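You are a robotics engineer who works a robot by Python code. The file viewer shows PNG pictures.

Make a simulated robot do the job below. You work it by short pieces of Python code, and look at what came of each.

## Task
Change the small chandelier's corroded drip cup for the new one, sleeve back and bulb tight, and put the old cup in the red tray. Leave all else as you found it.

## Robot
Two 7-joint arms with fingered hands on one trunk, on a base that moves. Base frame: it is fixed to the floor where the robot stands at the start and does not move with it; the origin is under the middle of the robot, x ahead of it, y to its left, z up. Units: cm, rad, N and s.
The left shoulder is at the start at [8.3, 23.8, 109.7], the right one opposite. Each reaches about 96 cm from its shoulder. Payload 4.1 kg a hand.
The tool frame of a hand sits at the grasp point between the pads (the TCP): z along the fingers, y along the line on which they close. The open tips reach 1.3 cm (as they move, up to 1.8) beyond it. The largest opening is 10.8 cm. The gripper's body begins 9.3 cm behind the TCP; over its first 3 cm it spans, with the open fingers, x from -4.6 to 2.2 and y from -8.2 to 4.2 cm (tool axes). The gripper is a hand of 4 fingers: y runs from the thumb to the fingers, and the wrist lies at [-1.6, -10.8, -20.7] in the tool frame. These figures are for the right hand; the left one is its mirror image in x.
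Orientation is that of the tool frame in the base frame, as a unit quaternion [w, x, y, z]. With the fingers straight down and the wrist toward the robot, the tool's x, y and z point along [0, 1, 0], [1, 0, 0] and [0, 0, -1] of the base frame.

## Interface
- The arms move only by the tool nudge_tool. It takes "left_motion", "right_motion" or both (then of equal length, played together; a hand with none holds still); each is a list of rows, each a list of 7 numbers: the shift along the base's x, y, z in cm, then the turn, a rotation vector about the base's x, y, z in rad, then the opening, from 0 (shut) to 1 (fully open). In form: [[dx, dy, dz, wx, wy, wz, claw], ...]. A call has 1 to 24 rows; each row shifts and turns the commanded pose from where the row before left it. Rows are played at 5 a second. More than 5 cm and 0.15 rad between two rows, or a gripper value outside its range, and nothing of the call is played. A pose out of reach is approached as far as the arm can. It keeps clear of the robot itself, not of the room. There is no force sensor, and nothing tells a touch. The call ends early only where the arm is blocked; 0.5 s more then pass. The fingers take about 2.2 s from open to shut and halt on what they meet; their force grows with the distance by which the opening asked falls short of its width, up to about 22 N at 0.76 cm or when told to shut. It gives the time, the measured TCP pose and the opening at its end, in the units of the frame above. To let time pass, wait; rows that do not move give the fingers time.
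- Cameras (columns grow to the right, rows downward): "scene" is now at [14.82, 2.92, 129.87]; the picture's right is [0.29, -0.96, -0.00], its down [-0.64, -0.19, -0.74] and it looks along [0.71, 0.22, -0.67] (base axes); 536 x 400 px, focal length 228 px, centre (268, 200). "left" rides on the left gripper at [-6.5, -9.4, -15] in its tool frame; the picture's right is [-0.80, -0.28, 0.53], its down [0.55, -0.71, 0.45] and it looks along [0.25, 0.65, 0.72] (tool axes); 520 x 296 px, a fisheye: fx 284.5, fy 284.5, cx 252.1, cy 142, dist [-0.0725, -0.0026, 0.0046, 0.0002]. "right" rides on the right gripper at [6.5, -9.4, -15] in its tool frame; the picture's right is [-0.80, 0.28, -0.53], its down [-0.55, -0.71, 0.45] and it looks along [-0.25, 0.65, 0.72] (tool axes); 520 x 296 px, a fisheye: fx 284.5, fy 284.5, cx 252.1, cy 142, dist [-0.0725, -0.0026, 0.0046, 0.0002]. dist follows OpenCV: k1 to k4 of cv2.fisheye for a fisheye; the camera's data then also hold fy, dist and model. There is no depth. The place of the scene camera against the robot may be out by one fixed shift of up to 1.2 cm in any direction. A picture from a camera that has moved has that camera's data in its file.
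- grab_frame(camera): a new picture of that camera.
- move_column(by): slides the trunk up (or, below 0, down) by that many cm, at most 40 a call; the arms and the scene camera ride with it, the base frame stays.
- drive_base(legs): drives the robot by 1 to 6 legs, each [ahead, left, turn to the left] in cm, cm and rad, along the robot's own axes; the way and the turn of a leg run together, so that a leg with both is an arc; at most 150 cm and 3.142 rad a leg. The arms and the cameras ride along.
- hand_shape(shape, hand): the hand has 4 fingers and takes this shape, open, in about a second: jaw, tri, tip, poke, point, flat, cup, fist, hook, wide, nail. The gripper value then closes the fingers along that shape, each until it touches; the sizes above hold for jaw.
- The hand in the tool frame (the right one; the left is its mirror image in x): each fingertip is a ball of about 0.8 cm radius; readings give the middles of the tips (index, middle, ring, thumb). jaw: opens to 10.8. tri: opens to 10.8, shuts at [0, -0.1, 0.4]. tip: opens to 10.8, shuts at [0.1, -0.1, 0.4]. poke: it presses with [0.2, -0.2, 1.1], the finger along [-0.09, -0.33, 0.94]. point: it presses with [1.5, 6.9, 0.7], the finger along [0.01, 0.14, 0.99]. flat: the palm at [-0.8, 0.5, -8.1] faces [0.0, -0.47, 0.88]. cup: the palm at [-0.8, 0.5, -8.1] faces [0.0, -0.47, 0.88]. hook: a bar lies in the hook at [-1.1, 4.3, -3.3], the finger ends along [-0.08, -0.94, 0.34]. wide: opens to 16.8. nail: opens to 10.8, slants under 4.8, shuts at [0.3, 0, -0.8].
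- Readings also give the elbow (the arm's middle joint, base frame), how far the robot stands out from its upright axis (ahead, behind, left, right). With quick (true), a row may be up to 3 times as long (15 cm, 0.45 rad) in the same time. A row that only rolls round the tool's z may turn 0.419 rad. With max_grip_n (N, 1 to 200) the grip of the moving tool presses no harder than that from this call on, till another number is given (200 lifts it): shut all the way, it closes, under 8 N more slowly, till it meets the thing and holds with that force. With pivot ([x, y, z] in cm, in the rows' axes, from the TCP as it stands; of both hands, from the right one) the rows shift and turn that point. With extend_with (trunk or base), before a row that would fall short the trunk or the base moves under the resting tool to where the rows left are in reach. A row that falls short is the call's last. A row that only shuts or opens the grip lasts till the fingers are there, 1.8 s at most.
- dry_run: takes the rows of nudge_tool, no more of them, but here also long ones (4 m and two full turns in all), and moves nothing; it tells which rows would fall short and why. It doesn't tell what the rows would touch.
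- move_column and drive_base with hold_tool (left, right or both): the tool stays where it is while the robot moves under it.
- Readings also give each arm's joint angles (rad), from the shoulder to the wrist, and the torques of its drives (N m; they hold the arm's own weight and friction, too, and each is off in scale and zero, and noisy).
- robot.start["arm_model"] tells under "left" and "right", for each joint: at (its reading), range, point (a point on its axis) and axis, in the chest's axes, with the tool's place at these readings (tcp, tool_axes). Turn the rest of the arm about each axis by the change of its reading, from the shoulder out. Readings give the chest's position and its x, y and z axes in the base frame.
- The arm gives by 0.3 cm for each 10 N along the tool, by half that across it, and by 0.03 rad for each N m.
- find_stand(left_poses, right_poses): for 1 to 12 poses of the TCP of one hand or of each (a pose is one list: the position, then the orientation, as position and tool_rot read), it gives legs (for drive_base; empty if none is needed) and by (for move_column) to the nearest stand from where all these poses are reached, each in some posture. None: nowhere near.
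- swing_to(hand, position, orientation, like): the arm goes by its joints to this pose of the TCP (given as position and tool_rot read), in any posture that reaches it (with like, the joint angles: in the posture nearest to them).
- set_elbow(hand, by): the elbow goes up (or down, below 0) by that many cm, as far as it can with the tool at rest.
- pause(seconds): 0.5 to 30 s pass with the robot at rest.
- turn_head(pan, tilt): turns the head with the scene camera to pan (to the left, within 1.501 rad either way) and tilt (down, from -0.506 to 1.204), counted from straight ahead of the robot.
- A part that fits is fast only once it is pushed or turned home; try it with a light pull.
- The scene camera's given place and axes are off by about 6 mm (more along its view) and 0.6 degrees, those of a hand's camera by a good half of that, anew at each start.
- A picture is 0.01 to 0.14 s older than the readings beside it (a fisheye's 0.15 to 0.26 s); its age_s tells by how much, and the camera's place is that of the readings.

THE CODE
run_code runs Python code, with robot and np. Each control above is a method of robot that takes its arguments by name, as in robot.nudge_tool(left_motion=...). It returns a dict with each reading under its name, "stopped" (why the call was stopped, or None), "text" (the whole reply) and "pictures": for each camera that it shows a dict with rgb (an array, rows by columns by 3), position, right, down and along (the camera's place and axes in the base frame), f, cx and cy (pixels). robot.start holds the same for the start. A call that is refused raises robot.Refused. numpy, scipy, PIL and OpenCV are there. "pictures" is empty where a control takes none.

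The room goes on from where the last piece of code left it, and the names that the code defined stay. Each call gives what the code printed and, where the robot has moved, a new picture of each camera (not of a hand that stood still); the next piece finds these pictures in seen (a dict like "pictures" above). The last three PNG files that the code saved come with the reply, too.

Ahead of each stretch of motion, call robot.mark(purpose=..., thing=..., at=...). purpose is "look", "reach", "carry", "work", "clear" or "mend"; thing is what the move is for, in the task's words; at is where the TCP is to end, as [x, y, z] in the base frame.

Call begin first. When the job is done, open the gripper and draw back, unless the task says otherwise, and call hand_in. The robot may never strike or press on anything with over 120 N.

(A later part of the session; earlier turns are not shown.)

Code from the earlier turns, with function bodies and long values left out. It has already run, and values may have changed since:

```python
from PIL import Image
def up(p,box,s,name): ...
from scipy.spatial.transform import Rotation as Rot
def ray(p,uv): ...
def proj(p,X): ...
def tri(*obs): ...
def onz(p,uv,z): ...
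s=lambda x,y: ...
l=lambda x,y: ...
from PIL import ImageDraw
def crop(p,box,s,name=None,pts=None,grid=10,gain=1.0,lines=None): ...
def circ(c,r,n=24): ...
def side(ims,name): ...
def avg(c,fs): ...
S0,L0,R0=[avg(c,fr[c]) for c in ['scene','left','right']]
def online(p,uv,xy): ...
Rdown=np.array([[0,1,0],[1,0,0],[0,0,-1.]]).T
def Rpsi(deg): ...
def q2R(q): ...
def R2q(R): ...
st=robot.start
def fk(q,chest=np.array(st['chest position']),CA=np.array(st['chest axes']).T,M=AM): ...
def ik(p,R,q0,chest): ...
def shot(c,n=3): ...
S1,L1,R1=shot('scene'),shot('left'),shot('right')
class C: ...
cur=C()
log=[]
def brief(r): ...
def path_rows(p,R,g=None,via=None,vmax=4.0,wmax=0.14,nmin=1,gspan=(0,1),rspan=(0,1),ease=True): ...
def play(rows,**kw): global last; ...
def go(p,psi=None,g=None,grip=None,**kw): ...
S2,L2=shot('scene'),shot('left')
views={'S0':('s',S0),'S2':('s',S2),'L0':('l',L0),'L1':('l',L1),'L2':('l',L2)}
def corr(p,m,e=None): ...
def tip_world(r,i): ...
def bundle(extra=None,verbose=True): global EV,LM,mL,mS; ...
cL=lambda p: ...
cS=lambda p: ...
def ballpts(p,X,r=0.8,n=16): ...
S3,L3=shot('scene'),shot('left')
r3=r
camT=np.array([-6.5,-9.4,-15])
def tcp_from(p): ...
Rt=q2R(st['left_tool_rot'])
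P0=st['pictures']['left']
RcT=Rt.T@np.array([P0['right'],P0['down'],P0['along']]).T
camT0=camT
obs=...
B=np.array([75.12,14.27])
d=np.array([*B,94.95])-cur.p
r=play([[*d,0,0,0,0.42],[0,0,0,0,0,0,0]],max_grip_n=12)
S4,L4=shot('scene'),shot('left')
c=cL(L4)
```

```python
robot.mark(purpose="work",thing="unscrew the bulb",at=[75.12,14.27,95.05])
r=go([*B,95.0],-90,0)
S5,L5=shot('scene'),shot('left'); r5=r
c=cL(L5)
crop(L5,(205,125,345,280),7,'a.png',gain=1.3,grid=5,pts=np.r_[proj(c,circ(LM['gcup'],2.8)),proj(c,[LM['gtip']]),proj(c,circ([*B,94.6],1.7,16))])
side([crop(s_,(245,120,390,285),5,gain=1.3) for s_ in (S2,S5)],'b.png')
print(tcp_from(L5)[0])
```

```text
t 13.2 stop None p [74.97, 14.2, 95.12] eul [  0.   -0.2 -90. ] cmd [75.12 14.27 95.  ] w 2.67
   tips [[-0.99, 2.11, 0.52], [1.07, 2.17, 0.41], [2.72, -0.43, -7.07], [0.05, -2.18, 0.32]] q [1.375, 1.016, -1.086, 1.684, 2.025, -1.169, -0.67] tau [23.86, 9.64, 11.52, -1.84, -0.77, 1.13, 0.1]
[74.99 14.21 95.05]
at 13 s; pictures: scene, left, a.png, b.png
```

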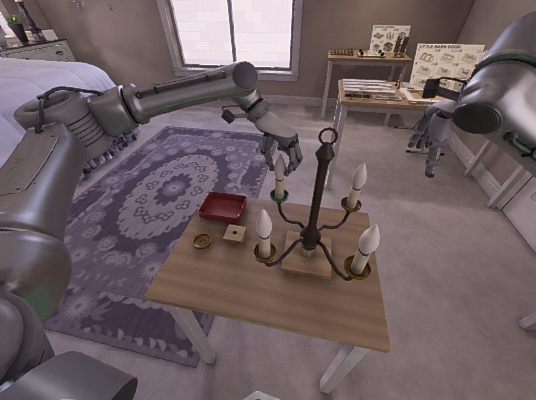

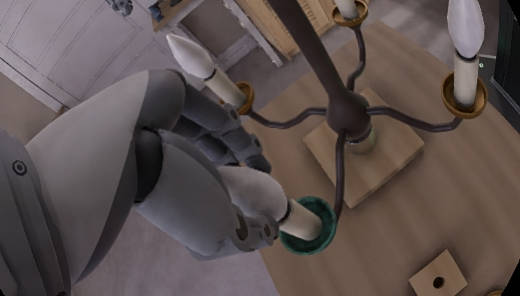

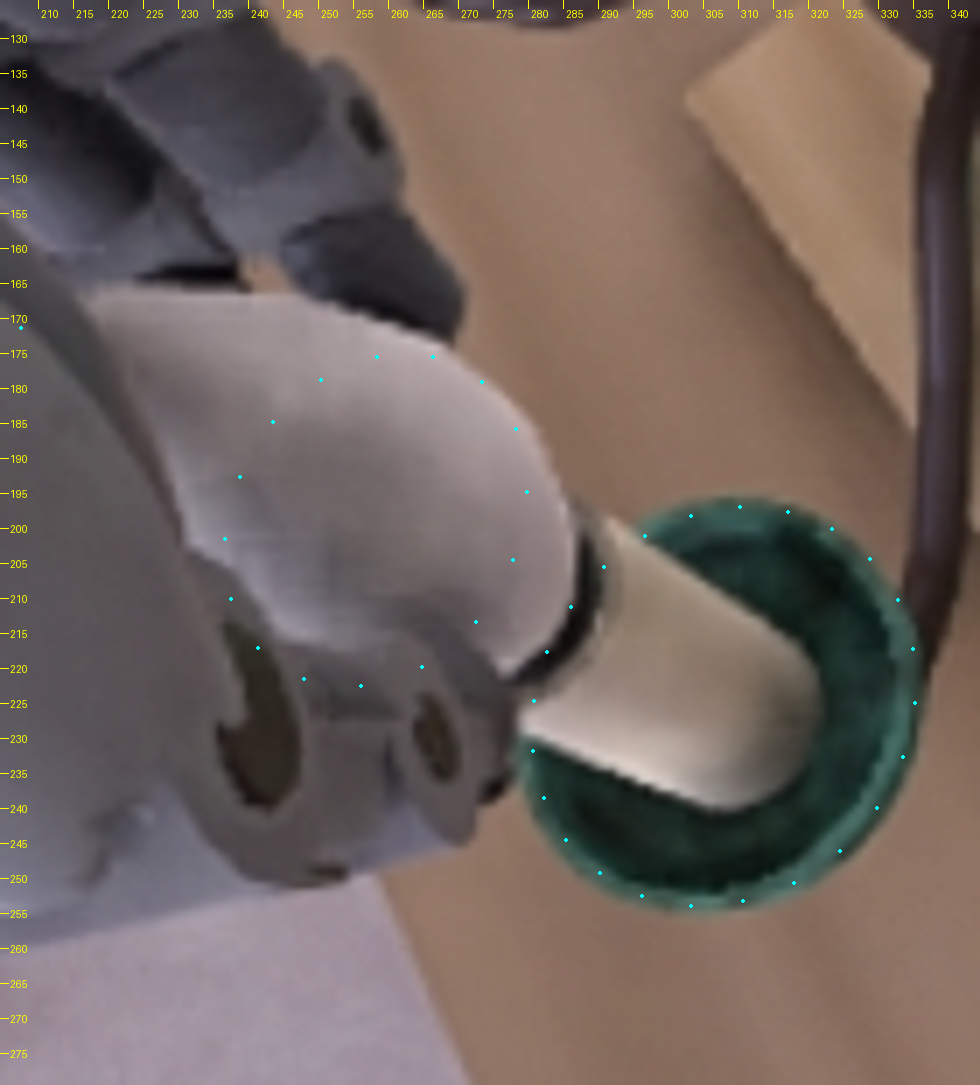

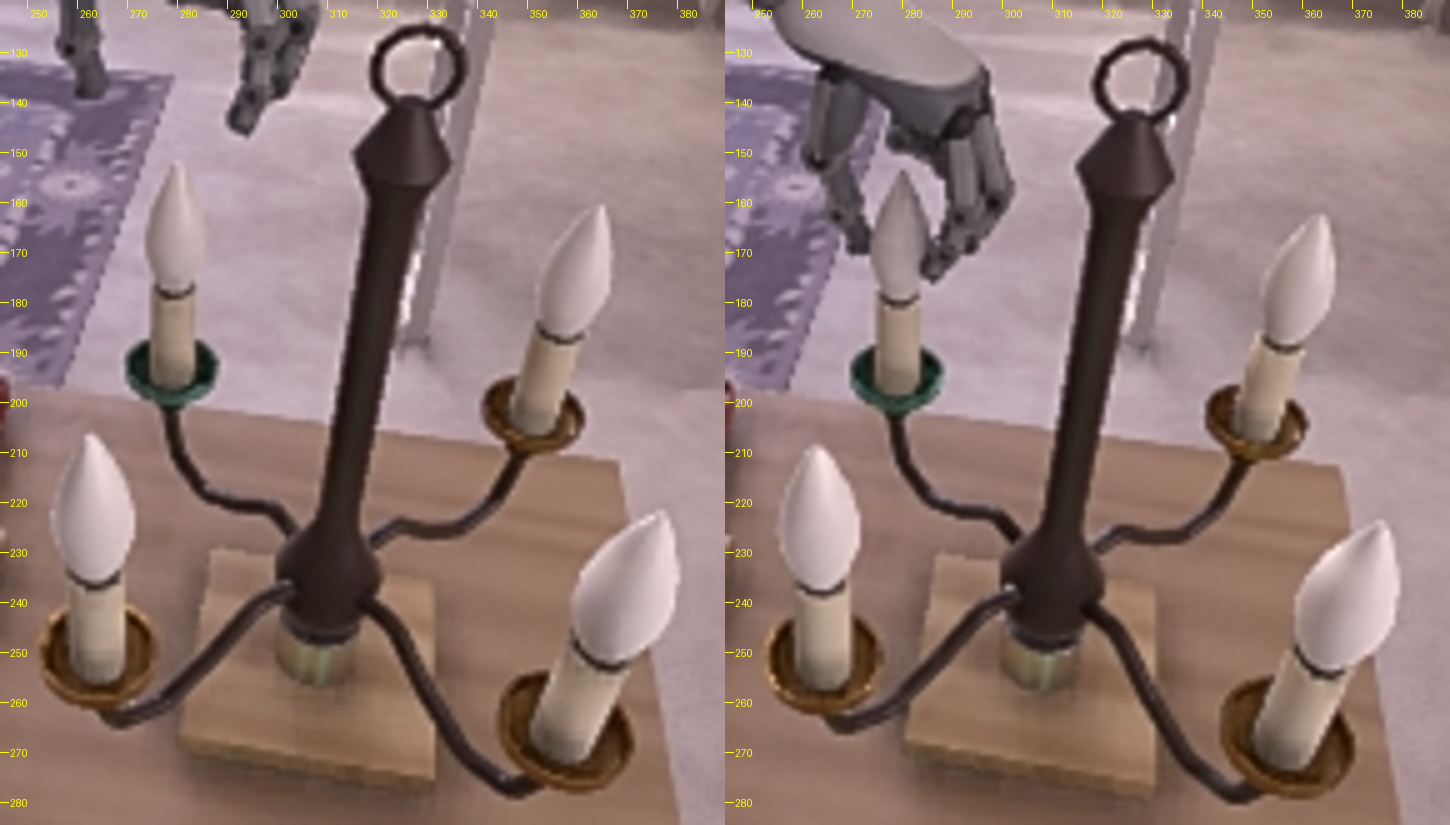

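```python
r=go([*B,95.05],-25,0)
S6,L6=shot('scene'),shot('left'); r6=r
side([crop(s_,(262,185,312,240),9,gain=1.3,grid=5) for s_ in (L4,L5,L6)],'a.png')
crop(S6,(215,70,345,215),7,'b.png',gain=1.3)
print(r['text'])
```

```text
t 15.7 stop None p [74.97, 14.31, 95.05] eul [ -0.5  -0.1 -24.7] cmd [75.12 14.27 95.05] w 2.67
   tips [[-0.96, 1.97, 0.46], [0.96, 2.06, 0.41], [2.72, -0.43, -7.07], [0.08, -2.37, 0.28]] q [1.44, 1.133, -1.339, 2.105, 1.112, -1.035, 1.016] tau [21.56, 9.68, 11.82, -3.11, -2.3, -0.02, 0.13]
clock: 15.7
left_position: [74.97, 14.31, 95.05]
left_tool_rot: [0.003, 0.842, 0.539, -0.003]
left_gripper_width: 2.67
left_shape: tri
left_fingertips: [[-0.96, 1.97, 0.46], [0.96, 2.06, 0.41], [2.72, -0.43, -7.07], [0.08, -2.37, 0.28]]
left_joint angles: [1.44, 1.133, -1.339, 2.105, 1.112, -1.035, 1.016]
left_joint torques: [21.56, 9.68, 11.82, -3.11, -2.3, -0.02, 0.13]
left_elbow: [47.1, 49.45, 116.4]
right_position: [74.81, -17.67, 104.14]
right_tool_rot: [-0.001, 0.706, 0.708, -0.001]
right_gripper_width: 10.77
right_shape: jaw
right_fingertips: [[0.9, 6.02, 0.36], [-1.02, 6.22, 0.41], [-2.87, 6.17, -0.03], [-0.67, -6.09, 0.26]]
right_joint angles: [1.136, 0.817, -0.585, 2.07, 0.946, -1.895, 1.103]
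right_joint torques: [27.61, 12.63, 9.5, 1.86, -1.87, 0.75, 0.04]
right_elbow: [50.9, -43.67, 104.66]
left joints allow a turn about the tool's z of: [3.491, -2.269]
trunk travel left (down, up): [-60.4, 33.6]
robot x, y, heading: [10.08, 0.09, -0.0]
stands out: [73.2, 28.9, 56.6, 51.8]
chest position: [10.49, -0.03, 109.69]
chest axes: [[1.0, 0.0013, -0.0044], [-0.0013, 1.0, 0.0003], [0.0044, -0.0003, 1.0]]
head pan, tilt: [0.293, 0.728]
at 16 s; pictures: scene, left, a.png, b.png
```

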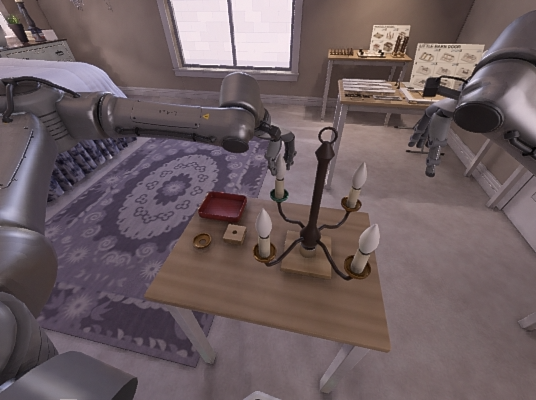

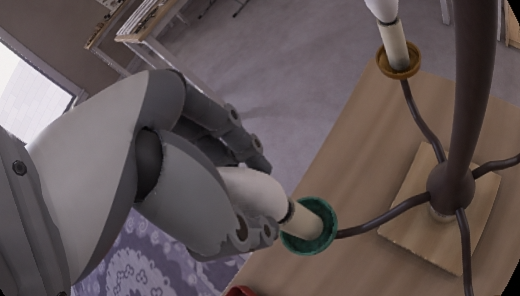

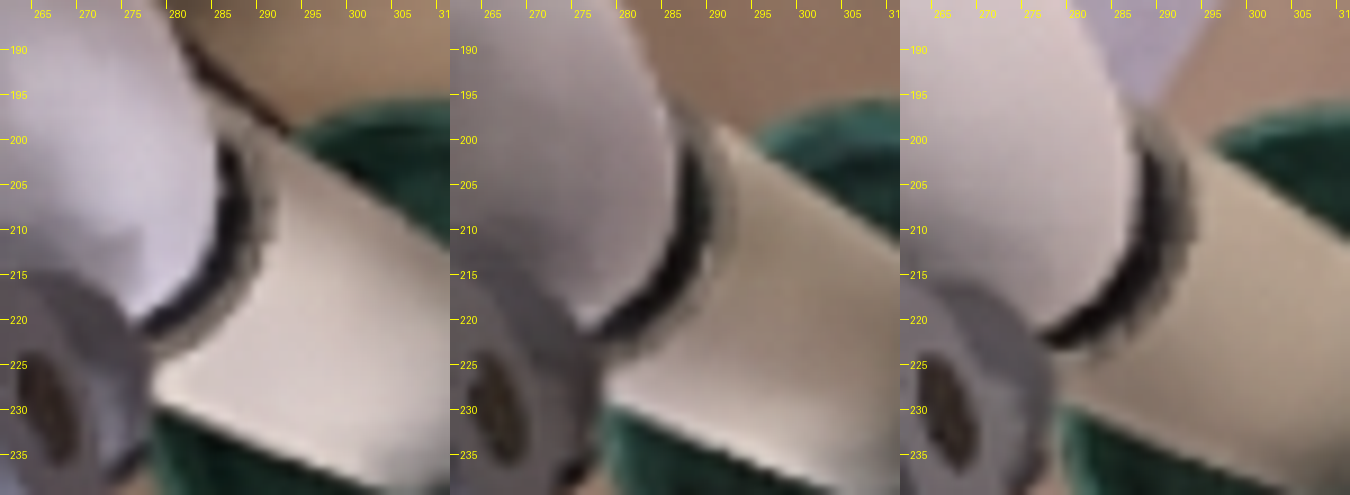

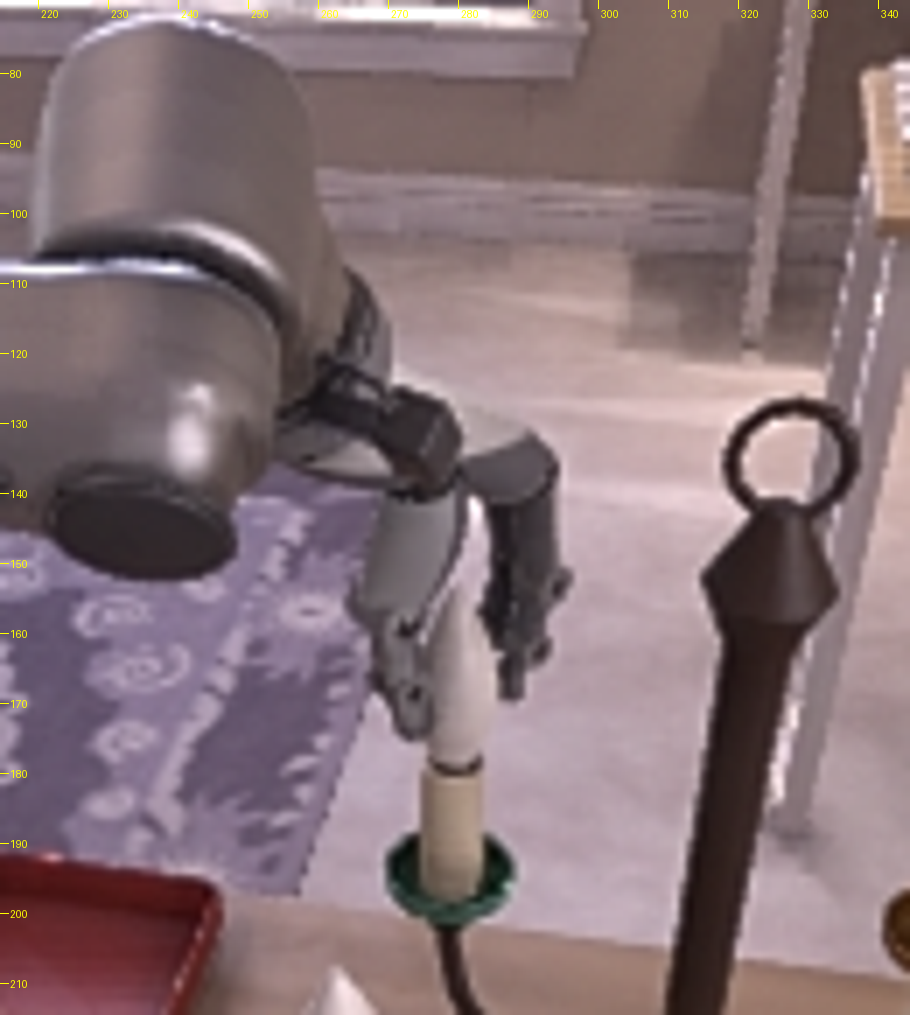

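```python
from scipy.ndimage import map_coordinates
def gap(p,show=False):
    g=p['rgb'].astype(float).mean(2); out=[]
    c0=np.array([274.,208.]); 
    for a in (5,15,25,35):
        d=np.array([np.cos(np.radians(a)),np.sin(np.radians(a))]); t=np.arange(0,32,.1)
        pr=map_coordinates(g,[c0[1]+t*d[1],c0[0]+t*d[0]],order=1)
        m=pr.argmin(); lo=pr[m]; h1=pr[max(0,m-45):m].max(); h2=pr[m:m+55].max()
        i=m
        while i>0 and pr[i]<(lo+h1)/2:i-=1
        j=m
        while j<len(t)-1 and pr[j]<lo+(h2-lo)*.4:j+=1
        out.append((t[i],t[j]-t[i]))
    return np.array(out).T
for p in (L4,L5,L6): print(gap(p).tolist())
def roll(psi0,psi1,g,w=0.14,dz=0.0):
    tot=np.radians(psi1-psi0)
    for n in range(1,25):
        wt=np.minimum(1,np.minimum(np.arange(1,n+1),np.arange(n,0,-1))/1.8); wt=wt/wt.sum()
        if abs(tot)*wt.max()<=w: break
    return [[0,0,dz*k,0,0,tot*k,g] for k in wt]
def regrip(psi0,psi1,g=0.47):
    return [[0,0,0,0,0,0,g]]+roll(psi0,psi1,g,w=0.32)+[[0,0,0,0,0,0,g],[0,0,0,0,0,0,0]]
print(robot.dry_run(left_motion=[[0,0,0,0,0,np.radians(-12.5),.4]]*10+[[0,0,0,0,0,np.radians(13.5),.4]]*10)['text'])
r=play(regrip(-25,-150)); L7=shot('left')
r=play(roll(-150,-15,0,w=0.149,dz=0.12)); S8,L8=shot('scene'),shot('left')
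for p in (L7,L8): print(gap(p).tolist())
side([crop(s_,(262,185,312,240),9,gain=1.3,grid=5) for s_ in (L4,L7,L8)],'a.png')
```

```text
[[11.4, 11.5, 11.3, 11.5], [4.300000000000001, 4.900000000000002, 5.0, 4.300000000000001]]
[[12.600000000000001, 12.200000000000001, 12.3, 12.100000000000001], [3.8000000000000007, 3.6999999999999993, 3.8999999999999986, 4.0]]
[[13.5, 13.3, 13.100000000000001, 13.100000000000001], [4.800000000000001, 5.199999999999999, 5.0, 4.199999999999999]]
every row is in reach
left fingertips at the last pose, as now bent (base frame): [[76.7, 12.8, 94.7], [77.3, 14.7, 94.7], [75.3, 17.0, 102.2], [72.8, 15.0, 94.8]]
t 20.8 stop None p [75.03, 14.2, 95.21] eul [   0.1   -0.2 -150.2] cmd [75.12 14.27 95.05] w 2.55
   tips [[-1.04, 2.03, 0.49], [0.9, 2.08, 0.4], [2.65, -0.64, -6.52], [0.08, -2.37, 0.28]] q [1.47, 0.702, -1.051, 1.204, 2.178, -1.885, -1.662] tau [26.1, 9.38, 8.52, -0.24, -0.26, -0.46, 0.17]
t 24.7 stop None p [75.0, 14.21, 95.25] eul [ -0.1   0.1 -14.9] cmd [75.12 14.27 95.17] w 2.75
   tips [[-0.99, 1.98, 0.41], [0.86, 2.0, 0.34], [2.75, -0.35, -7.1], [0.08, -2.37, 0.28]] q [1.487, 1.114, -1.388, 2.126, 1.047, -1.134, 1.236] tau [20.75, 8.82, 10.72, -2.27, -1.68, -0.44, 0.09]
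[[13.5, 13.4, 13.200000000000001, 13.3], [4.400000000000002, 4.4, 4.499999999999998, 4.5]]
[[14.4, 14.3, 14.3, 14.0], [4.700000000000001, 4.800000000000001, 5.400000000000002, 4.400000000000002]]
at 25 s; pictures: scene, left, a.png
```

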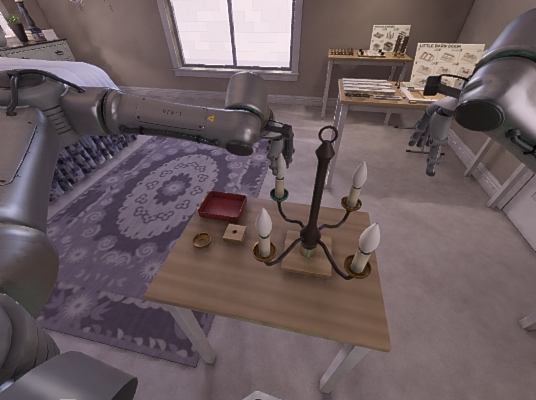

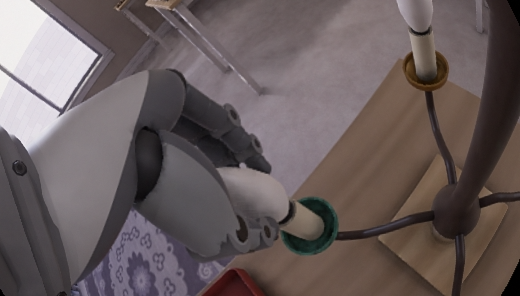

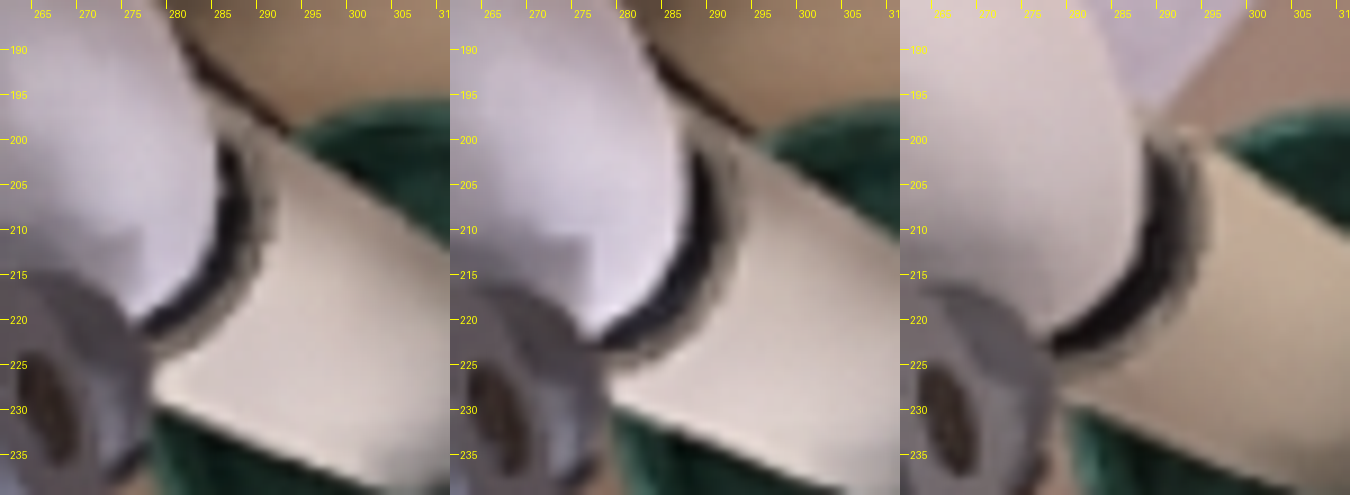

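```python
def polar(p,c0=(274.,208.),a=(0,50),t=(4,28)):
    g=p['rgb'].astype(float).mean(2); A=np.radians(np.arange(a[0],a[1],1.)); T=np.arange(t[0],t[1],.1)
    im=map_coordinates(g,[c0[1]+np.outer(np.sin(A),T),c0[0]+np.outer(np.cos(A),T)],order=3); return T,im
def plot(curves,name,W=1000,H=500):
    im=Image.new('RGB',(W,H),'white');d=ImageDraw.Draw(im);cols=['black','red','green','blue','orange','purple','cyan','brown','gray']
    for k,(x,y,lab) in enumerate(curves):
        d.line([(100+a*50,H-20-b*(H-40)/1.2) for a,b in zip(x,y)],fill=cols[k%9],width=2); d.text((900,20+15*k),lab,fill=cols[k%9])
    for a in range(-2,18): d.line([(100+a*50,H-10),(100+a*50,H)],fill='black'); d.text((103+a*50,H-12),str(a),fill='black')
    im.save(name)
def gprof(p):
    T,im=polar(p,a=(5,35)); out=[]
    for pr in im:
        g=np.gradient(pr); i=g.argmin(); out.append(np.interp(np.arange(-2,13,.1),T-T[i],pr/pr[max(0,i-25)]))
    return np.arange(-2,13,.1),np.mean(out,0)
plot([(*gprof(p),n) for n,p in dict(L3=L3,L4=L4,L5=L5,L6=L6,L7=L7,L8=L8).items() if n!='L3'],'a.png')
side([crop(s_,(265,150,295,205),14,gain=1.4,grid=5) for s_ in (S5,S6,S8)],'b.png')
```

```text
at 25 s; pictures: a.png, b.png
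```

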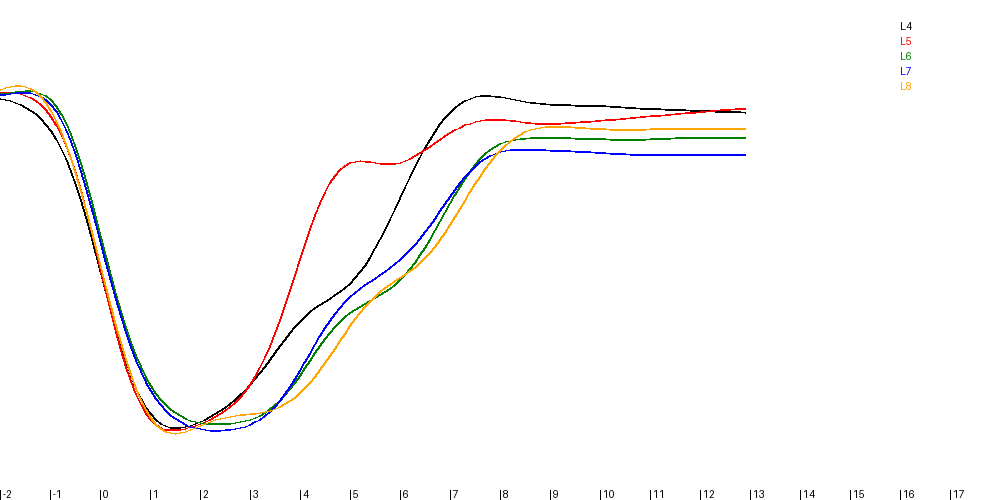

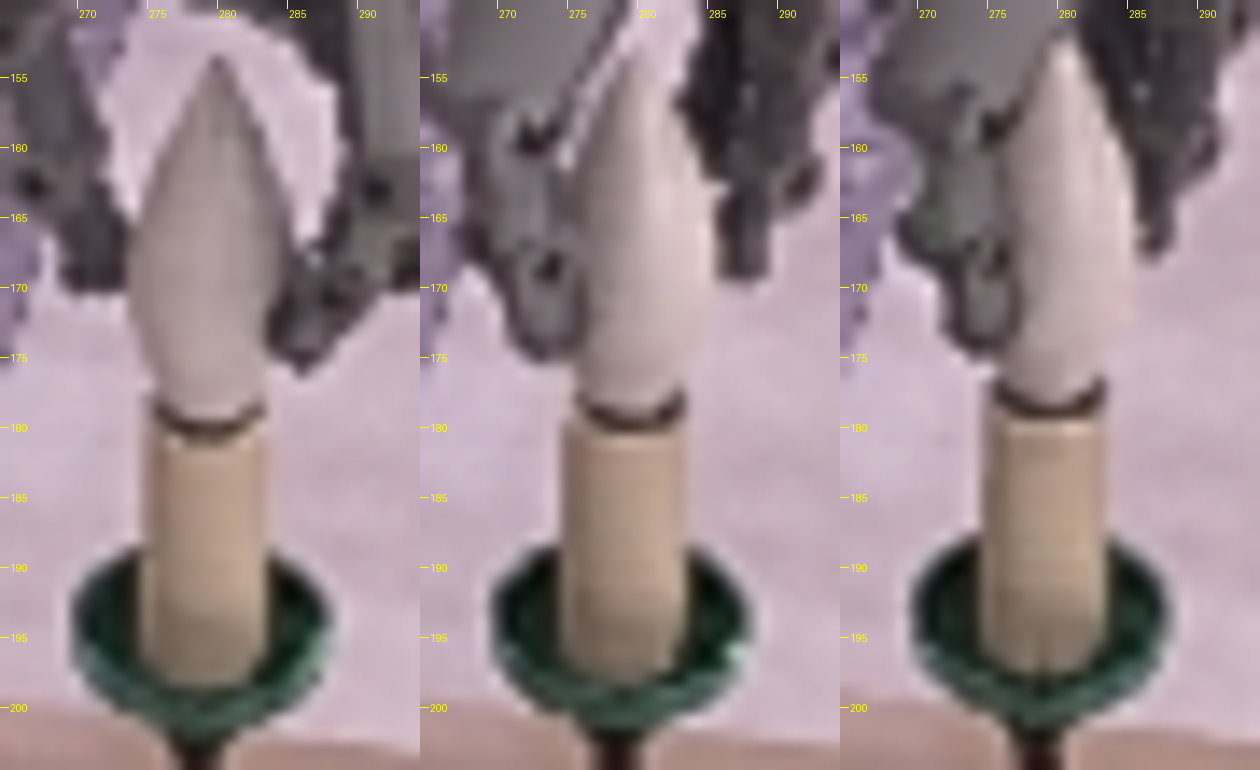

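```python
def stroke_out(psi_now,zgrip,pull=0.25):
    rows=np.array(regrip(psi_now,-150),float); n=len(rows)-3
    rows[1:1+n,2]=(zgrip-cur.p[2])/n
    rw=np.array(roll(-150,-15,0,w=0.149,dz=0.10),float); rw[-4:,2]+=pull/4
    play(rows); a=shot('left'); play(rw); b=shot('left')
    return a,b
L9,L10=stroke_out(-15,95.17); S10=shot('scene')
plot([(*gprof(p),n) for n,p in dict(L4=L4,L7=L7,L8=L8,L9=L9,L10=L10).items()],'a.png')
side([crop(s_,(262,185,312,240),9,gain=1.3,grid=5) for s_ in (L8,L9,L10)],'b.png')
```

```text
t 29.9 stop None p [75.02, 14.21, 95.28] eul [  -0.5   -0.1 -149.6] cmd [75.12 14.27 95.17] w 2.59
   tips [[-1.02, 1.99, 0.54], [0.9, 2.11, 0.33], [2.73, -0.72, -6.52], [0.08, -2.37, 0.28]] q [1.484, 0.703, -1.079, 1.197, 2.196, -1.874, -1.662] tau [26.14, 10.18, 9.14, -0.37, -0.58, -0.31, 0.19]
t 33.8 stop None p [75.08, 14.2, 95.5] eul [  0.1   0.2 -15.1] cmd [75.12 14.27 95.52] w 2.65
   tips [[-0.94, 2.06, 0.49], [0.94, 1.99, 0.41], [2.72, -0.49, -7.12], [0.08, -2.37, 0.28]] q [1.504, 1.115, -1.417, 2.124, 1.049, -1.114, 1.237] tau [22.01, 10.66, 11.38, -3.66, -2.27, -0.87, 0.03]
at 34 s; pictures: scene, a.png, b.png
```

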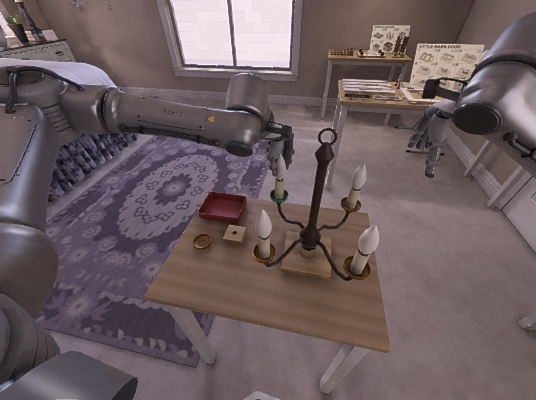

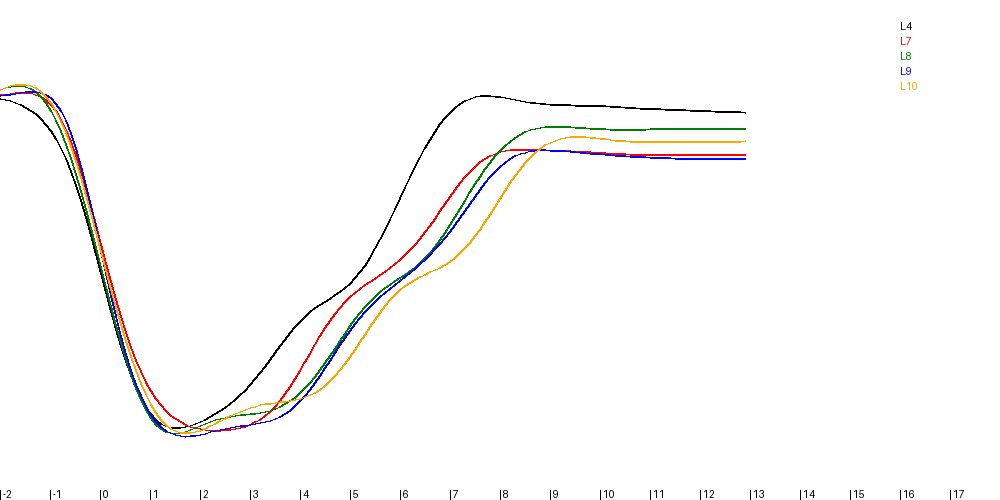

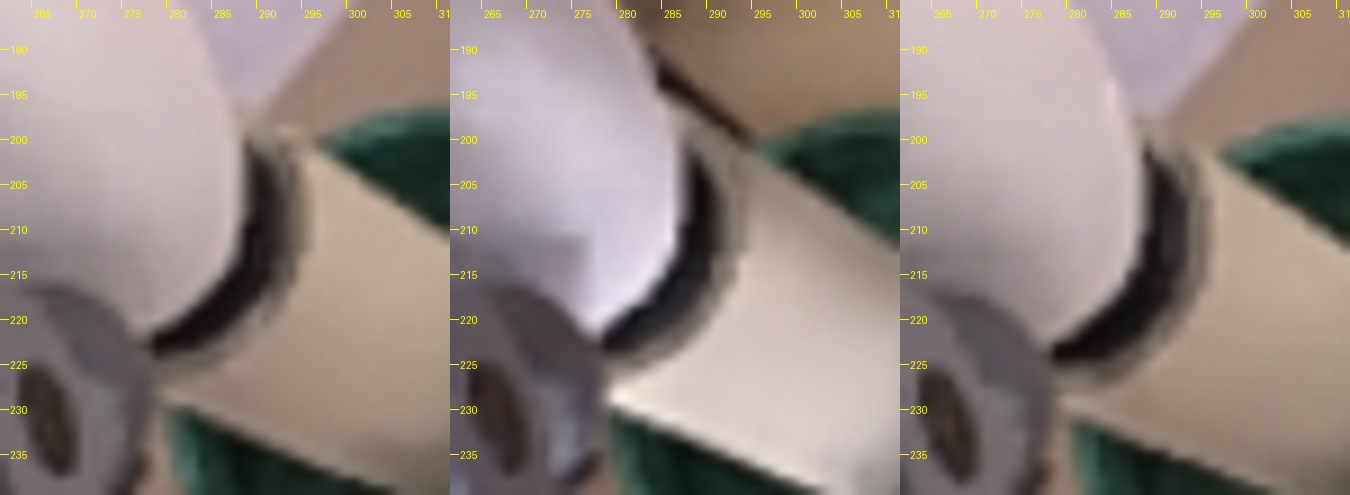

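```python
L11,L12=stroke_out(-15,95.27); S12=shot('scene')
plot([(*gprof(p),n) for n,p in dict(L4=L4,L8=L8,L10=L10,L11=L11,L12=L12).items()],'a.png')
side([crop(s_,(262,185,312,240),9,gain=1.3,grid=5) for s_ in (L10,L11,L12)],'b.png')
```

```text
t 39.0 stop None p [75.06, 14.24, 95.37] eul [   0.    0. -150.] cmd [75.12 14.27 95.27] w 3.12
   tips [[-0.9, 2.19, 0.36], [0.85, 2.3, 0.38], [2.66, -0.8, -6.41], [0.12, -2.25, 0.21]] q [1.494, 0.709, -1.093, 1.197, 2.206, -1.868, -1.674] tau [25.93, 9.12, 9.27, -0.38, -0.25, -0.26, 0.19]
t 42.9 stop None p [74.9, 14.14, 95.63] eul [  0.1  -0.1 -15. ] cmd [75.12 14.27 95.62] w 2.73
   tips [[-0.99, 2.1, 0.37], [0.93, 2.07, 0.46], [2.68, -0.42, -7.04], [0.09, -2.32, 0.39]] q [1.527, 1.121, -1.454, 2.129, 1.04, -1.094, 1.257] tau [22.8, 9.16, 12.4, -3.63, -2.5, -0.48, 0.09]
at 43 s; pictures: scene, a.png, b.png
```

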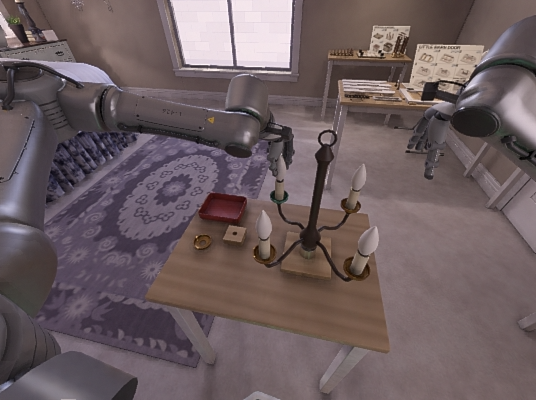

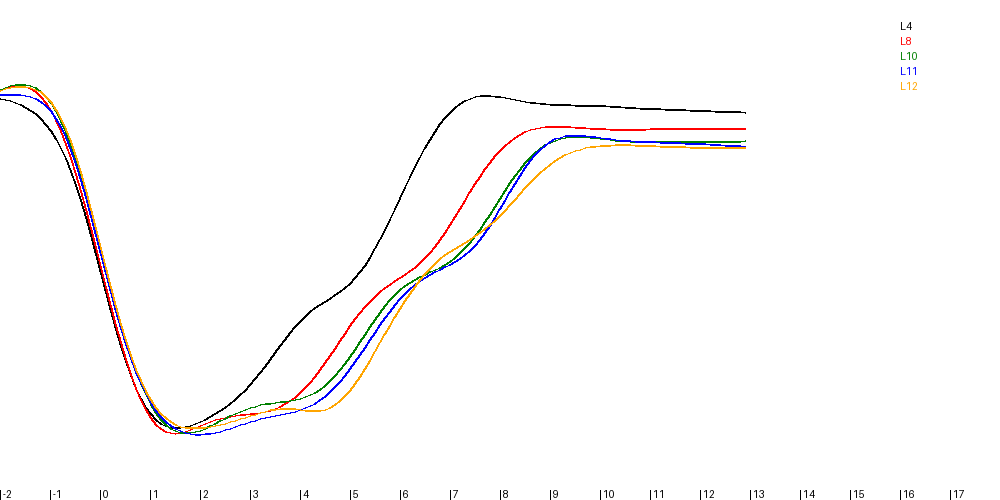

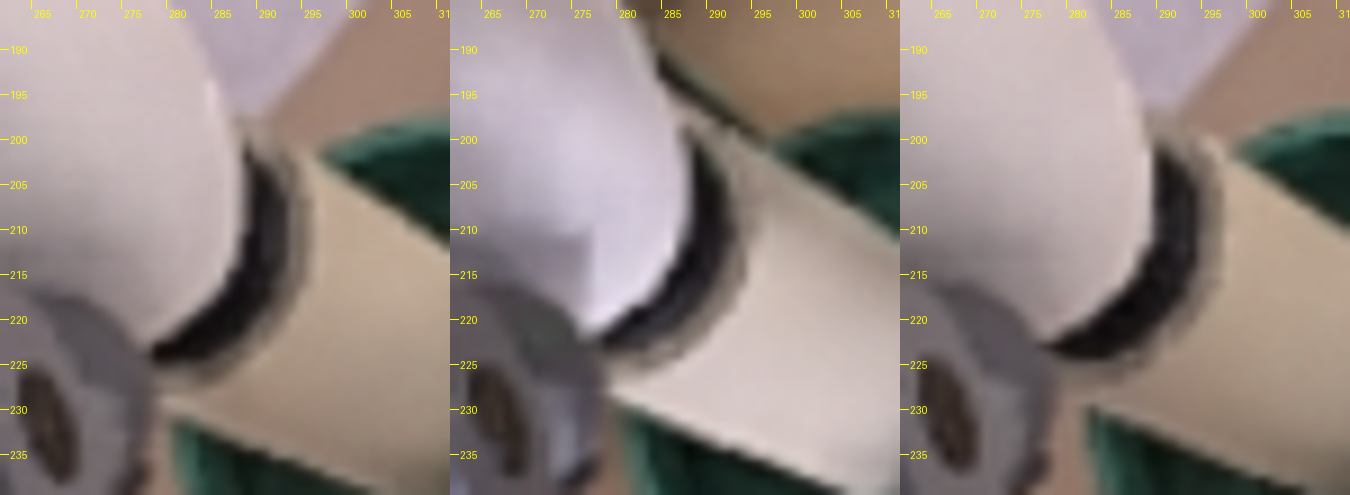

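```python
L13,L14=stroke_out(-15,95.37,pull=0.3); S14=shot('scene')
plot([(*gprof(p),n) for n,p in dict(L4=L4,L8=L8,L10=L10,L12=L12,L13=L13,L14=L14).items()],'a.png')
side([crop(s_,(262,185,312,240),9,gain=1.3,grid=5) for s_ in (L12,L13,L14)],'b.png')
```

```text
t 48.2 stop None p [74.99, 14.23, 95.56] eul [  -0.2    0.  -150.1] cmd [75.12 14.27 95.37] w 2.49
   tips [[-0.98, 1.99, 0.44], [0.82, 2.15, 0.49], [2.7, -0.74, -6.63], [0.09, -2.32, 0.39]] q [1.518, 0.716, -1.121, 1.192, 2.232, -1.864, -1.679] tau [25.84, 9.3, 8.89, -1.03, -0.51, -0.23, 0.23]
t 52.1 stop None p [74.9, 14.04, 95.62] eul [ -0.4  -0.1 -15.1] cmd [75.12 14.27 95.77] w 2.59
   tips [[-0.98, 2.0, 0.35], [0.82, 2.15, 0.49], [2.71, -0.57, -7.11], [0.09, -2.32, 0.39]] q [1.595, 1.133, -1.515, 2.129, 1.068, -1.056, 1.272] tau [22.76, 9.82, 12.5, -4.63, -2.38, -0.71, 0.03]
at 52 s; pictures: scene, a.png, b.png
```

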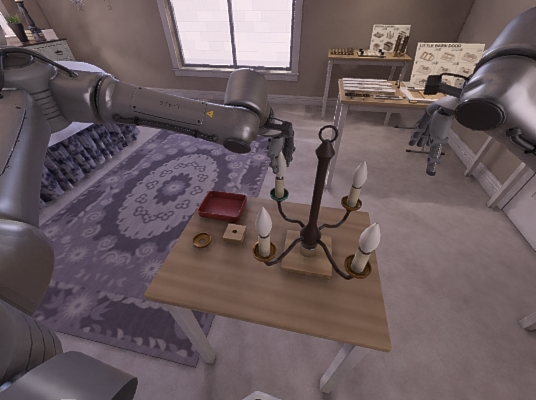

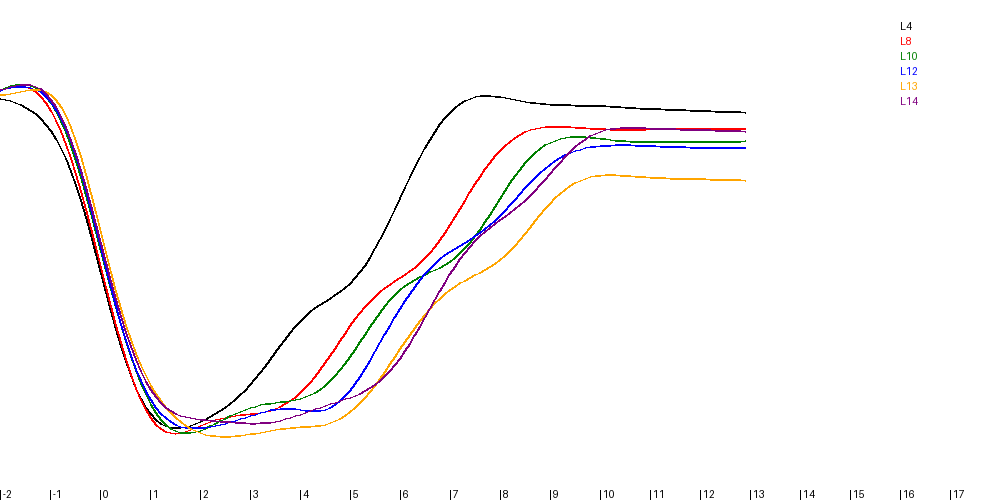

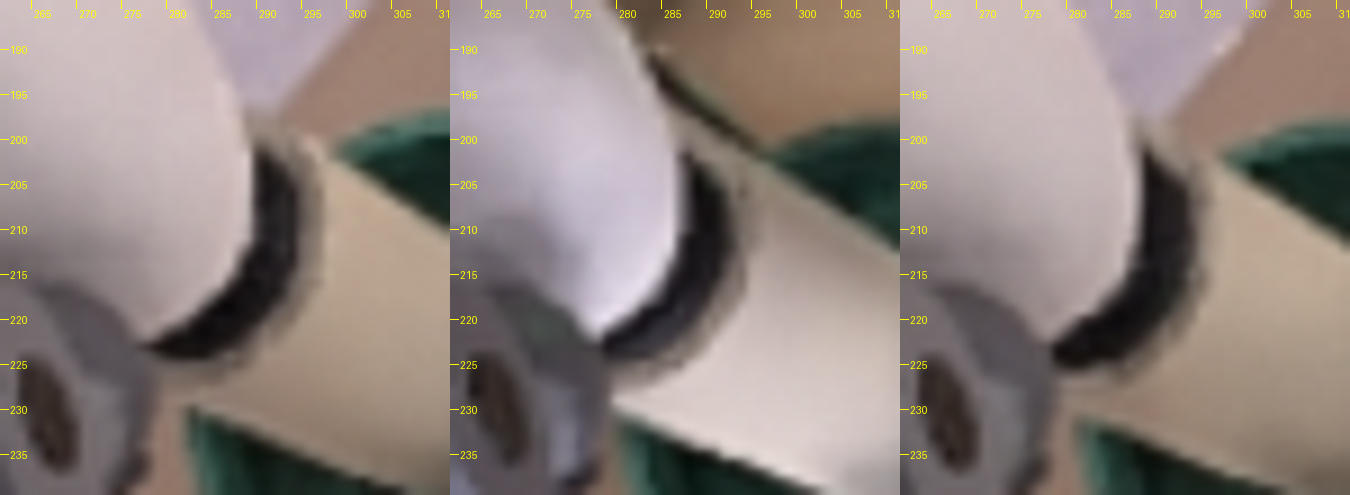

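```python
L15,L16=stroke_out(-15,95.45,pull=0.3); S16=shot('scene')
plot([(*gprof(p),n) for n,p in dict(L4=L4,L10=L10,L12=L12,L14=L14,L15=L15,L16=L16).items()],'a.png')
side([crop(s_,(262,185,312,240),9,gain=1.3,grid=5) for s_ in (L14,L15,L16)],'b.png')
```

```text
t 57.4 stop None p [75.02, 14.2, 95.55] eul [  -0.1   -0.2 -149.8] cmd [75.12 14.27 95.45] w 2.92
   tips [[-0.98, 2.09, 0.44], [0.98, 2.25, 0.36], [2.69, -0.68, -6.53], [0.09, -2.32, 0.39]] q [1.52, 0.716, -1.133, 1.19, 2.238, -1.855, -1.684] tau [26.36, 9.99, 9.16, -1.33, -0.4, -0.38, 0.15]
t 61.3 stop None p [74.99, 14.07, 95.72] eul [ -0.1   0.2 -14.8] cmd [75.12 14.27 95.85] w 2.89
   tips [[-0.96, 2.1, 0.36], [1.0, 1.96, 0.4], [2.67, -0.44, -7.11], [0.17, -2.31, 0.12]] q [1.614, 1.131, -1.548, 2.128, 1.066, -1.044, 1.283] tau [23.3, 9.68, 12.14, -4.24, -2.39, -0.66, 0.0]
at 61 s; pictures: scene, left, a.png, b.png
```

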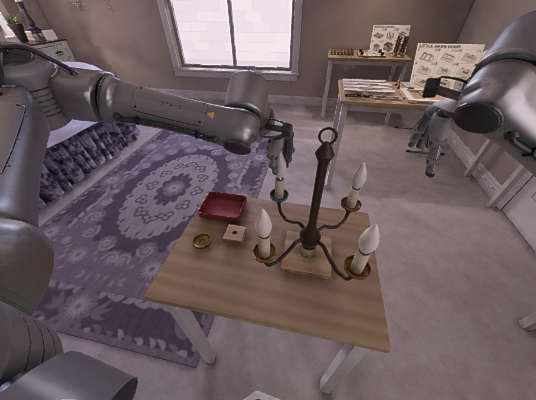

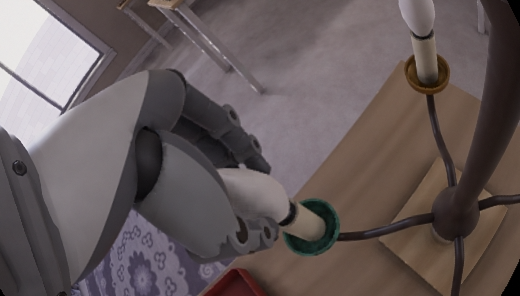

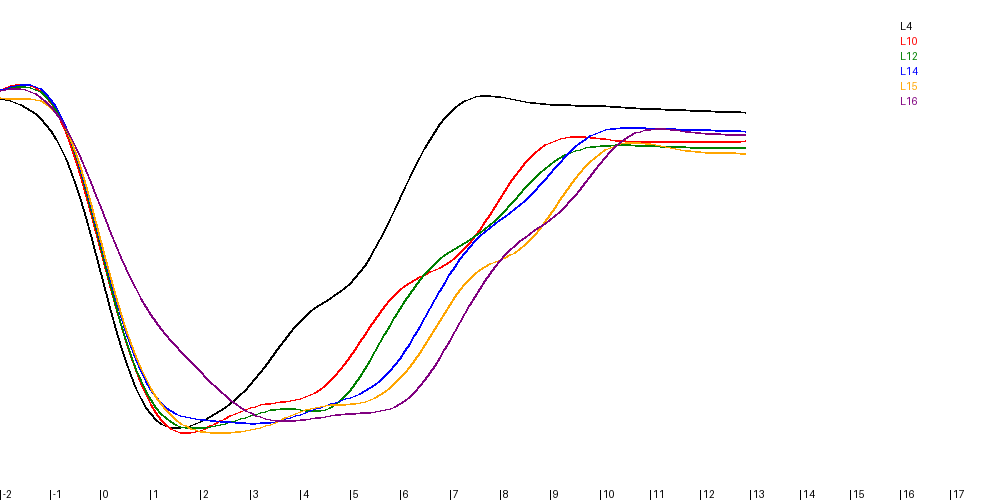

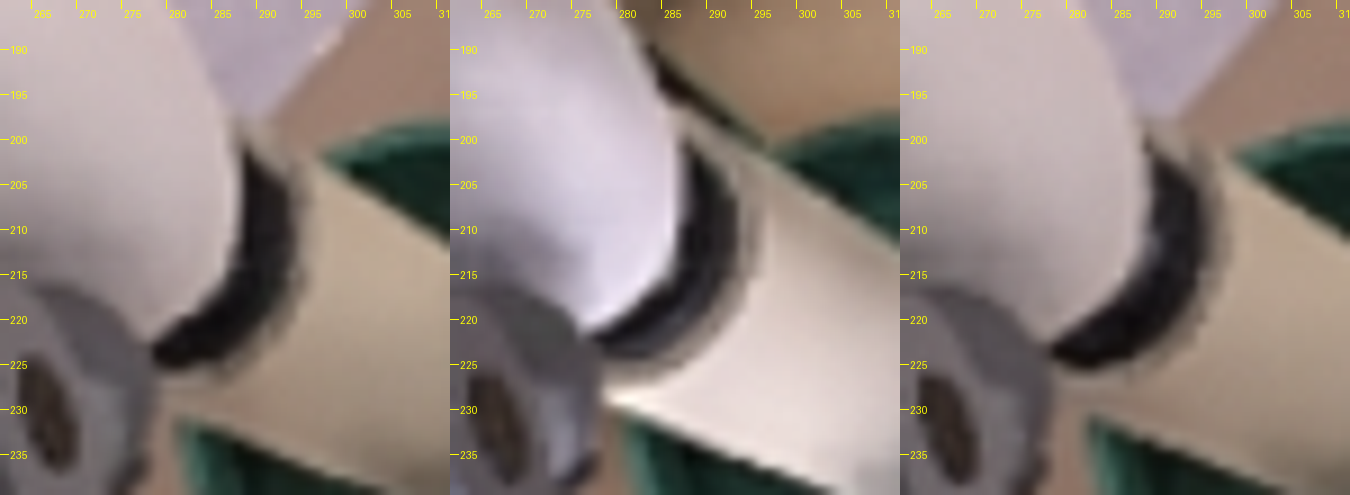

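```python
L17,L18=stroke_out(-15,95.53,pull=0.3); S18=shot('scene')
plot([(*gprof(p),n) for n,p in dict(L4=L4,L12=L12,L14=L14,L16=L16,L17=L17,L18=L18).items()],'a.png')
side([crop(s_,(262,185,312,240),9,gain=1.3,grid=5) for s_ in (L16,L17,L18)],'b.png')
```

```text
t 66.3 stop None p [75.02, 14.25, 95.56] eul [  -0.2    0.  -149.7] cmd [75.12 14.27 95.53] w 3.01
   tips [[-1.01, 2.11, 0.44], [0.92, 2.25, 0.45], [2.69, -0.74, -6.19], [0.13, -2.26, 0.28]] q [1.541, 0.723, -1.162, 1.189, 2.26, -1.847, -1.689] tau [25.86, 9.36, 9.08, -0.79, -0.42, -0.27, 0.15]
t 70.4 stop None p [75.1, 14.17, 95.75] eul [ -0.1   0.2 -14.8] cmd [75.12 14.27 95.93] w 2.76
   tips [[-0.95, 2.02, 0.38], [1.0, 2.06, 0.4], [2.81, -0.45, -7.15], [0.13, -2.26, 0.28]] q [1.67, 1.136, -1.609, 2.128, 1.08, -1.007, 1.299] tau [22.9, 10.5, 12.82, -4.85, -2.24, -0.77, 0.01]
at 70 s; pictures: scene, a.png, b.png
```

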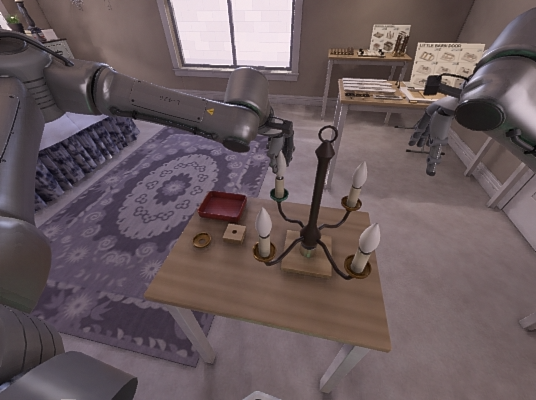

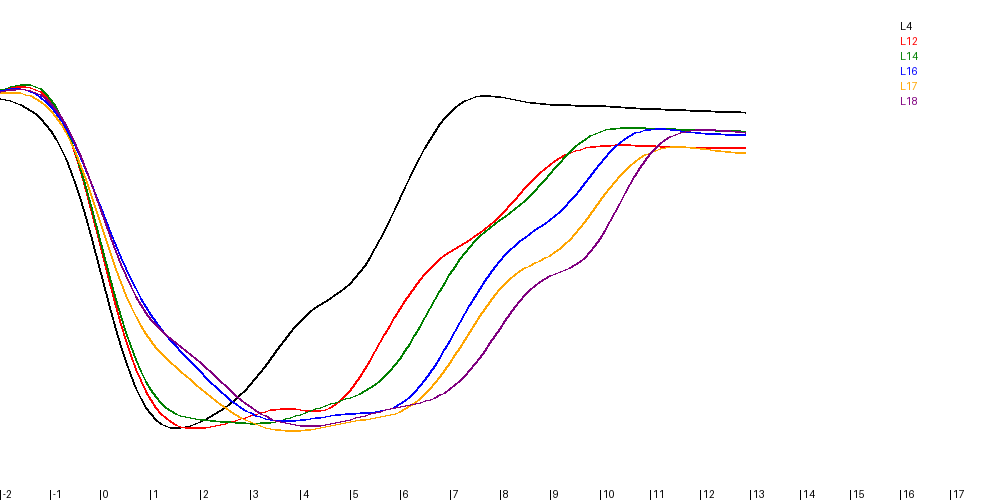

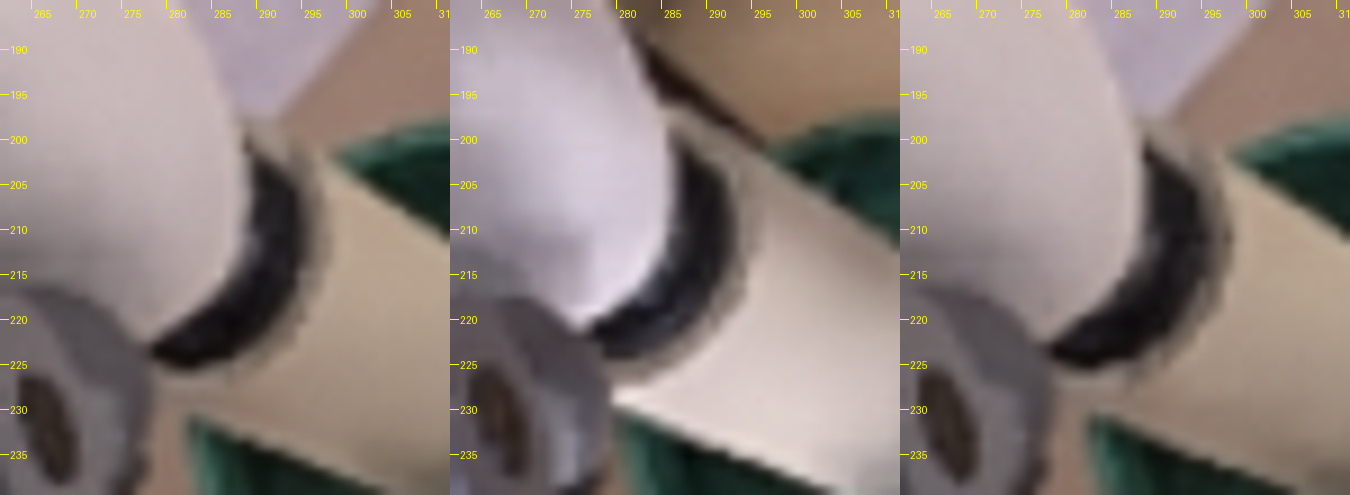

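```python
def psi_now(): return Rot.from_matrix(cur.R@Rdown.T).as_euler('xyz',degrees=True)[2]
def stroke_out(zgrip,a=-150,b=-15,pull=0.3):
    rows=np.array(regrip(psi_now(),a),float); n=len(rows)-3
    rows[1:1+n,2]=(zgrip-cur.p[2])/n
    rw=np.array(roll(a,b,0,w=0.149,dz=0.11),float); rw[-4:,2]+=pull/4
    play(rows); A=shot('left'); play(rw); Bq=shot('left')
    return A,Bq
t=robot.dry_run(left_motion=[[0,0,0,0,0,np.radians(-15),.4]]*10+[[0,0,0,0,0,np.radians(15.5),.4]]*10)['text']; print(t)
a=-165 if t.startswith('every') else -150
L19,L20=stroke_out(95.62,a,-12); S20=shot('scene')
plot([(*gprof(p),n) for n,p in dict(L4=L4,L14=L14,L16=L16,L18=L18,L19=L19,L20=L20).items()],'a.png')
side([crop(s_,(262,185,312,240),9,gain=1.3,grid=5) for s_ in (L18,L19,L20)],'b.png')
```

```text
every row is in reach
left fingertips at the last pose, as now bent (base frame): [[76.8, 13.0, 95.7], [77.2, 14.9, 95.7], [75.0, 17.1, 103.2], [72.8, 14.8, 95.8]]
t 75.7 stop None p [74.9, 14.2, 95.86] eul [  -0.    -0.3 -164.7] cmd [75.12 14.27 95.62] w 2.9
   tips [[-0.95, 2.02, 0.38], [1.0, 2.06, 0.4], [2.77, -0.79, -6.19], [0.13, -2.26, 0.28]] q [1.595, 0.661, -1.251, 1.119, 2.265, -1.953, -1.944] tau [26.8, 9.34, 8.63, -1.39, -0.65, -0.3, 0.1]
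t 80.0 stop None p [74.98, 14.19, 96.06] eul [ -0.2  -0.  -11.6] cmd [75.12 14.27 96.03] w 2.66
   tips [[-0.97, 2.04, 0.4], [0.95, 2.09, 0.35], [2.65, -0.42, -7.08], [0.13, -2.26, 0.28]] q [1.874, 1.117, -1.874, 2.135, 1.065, -0.888, 1.456] tau [22.03, 7.66, 10.98, -4.18, -1.59, -0.65, 0.02]
at 80 s; pictures: scene, left, a.png, b.png
```

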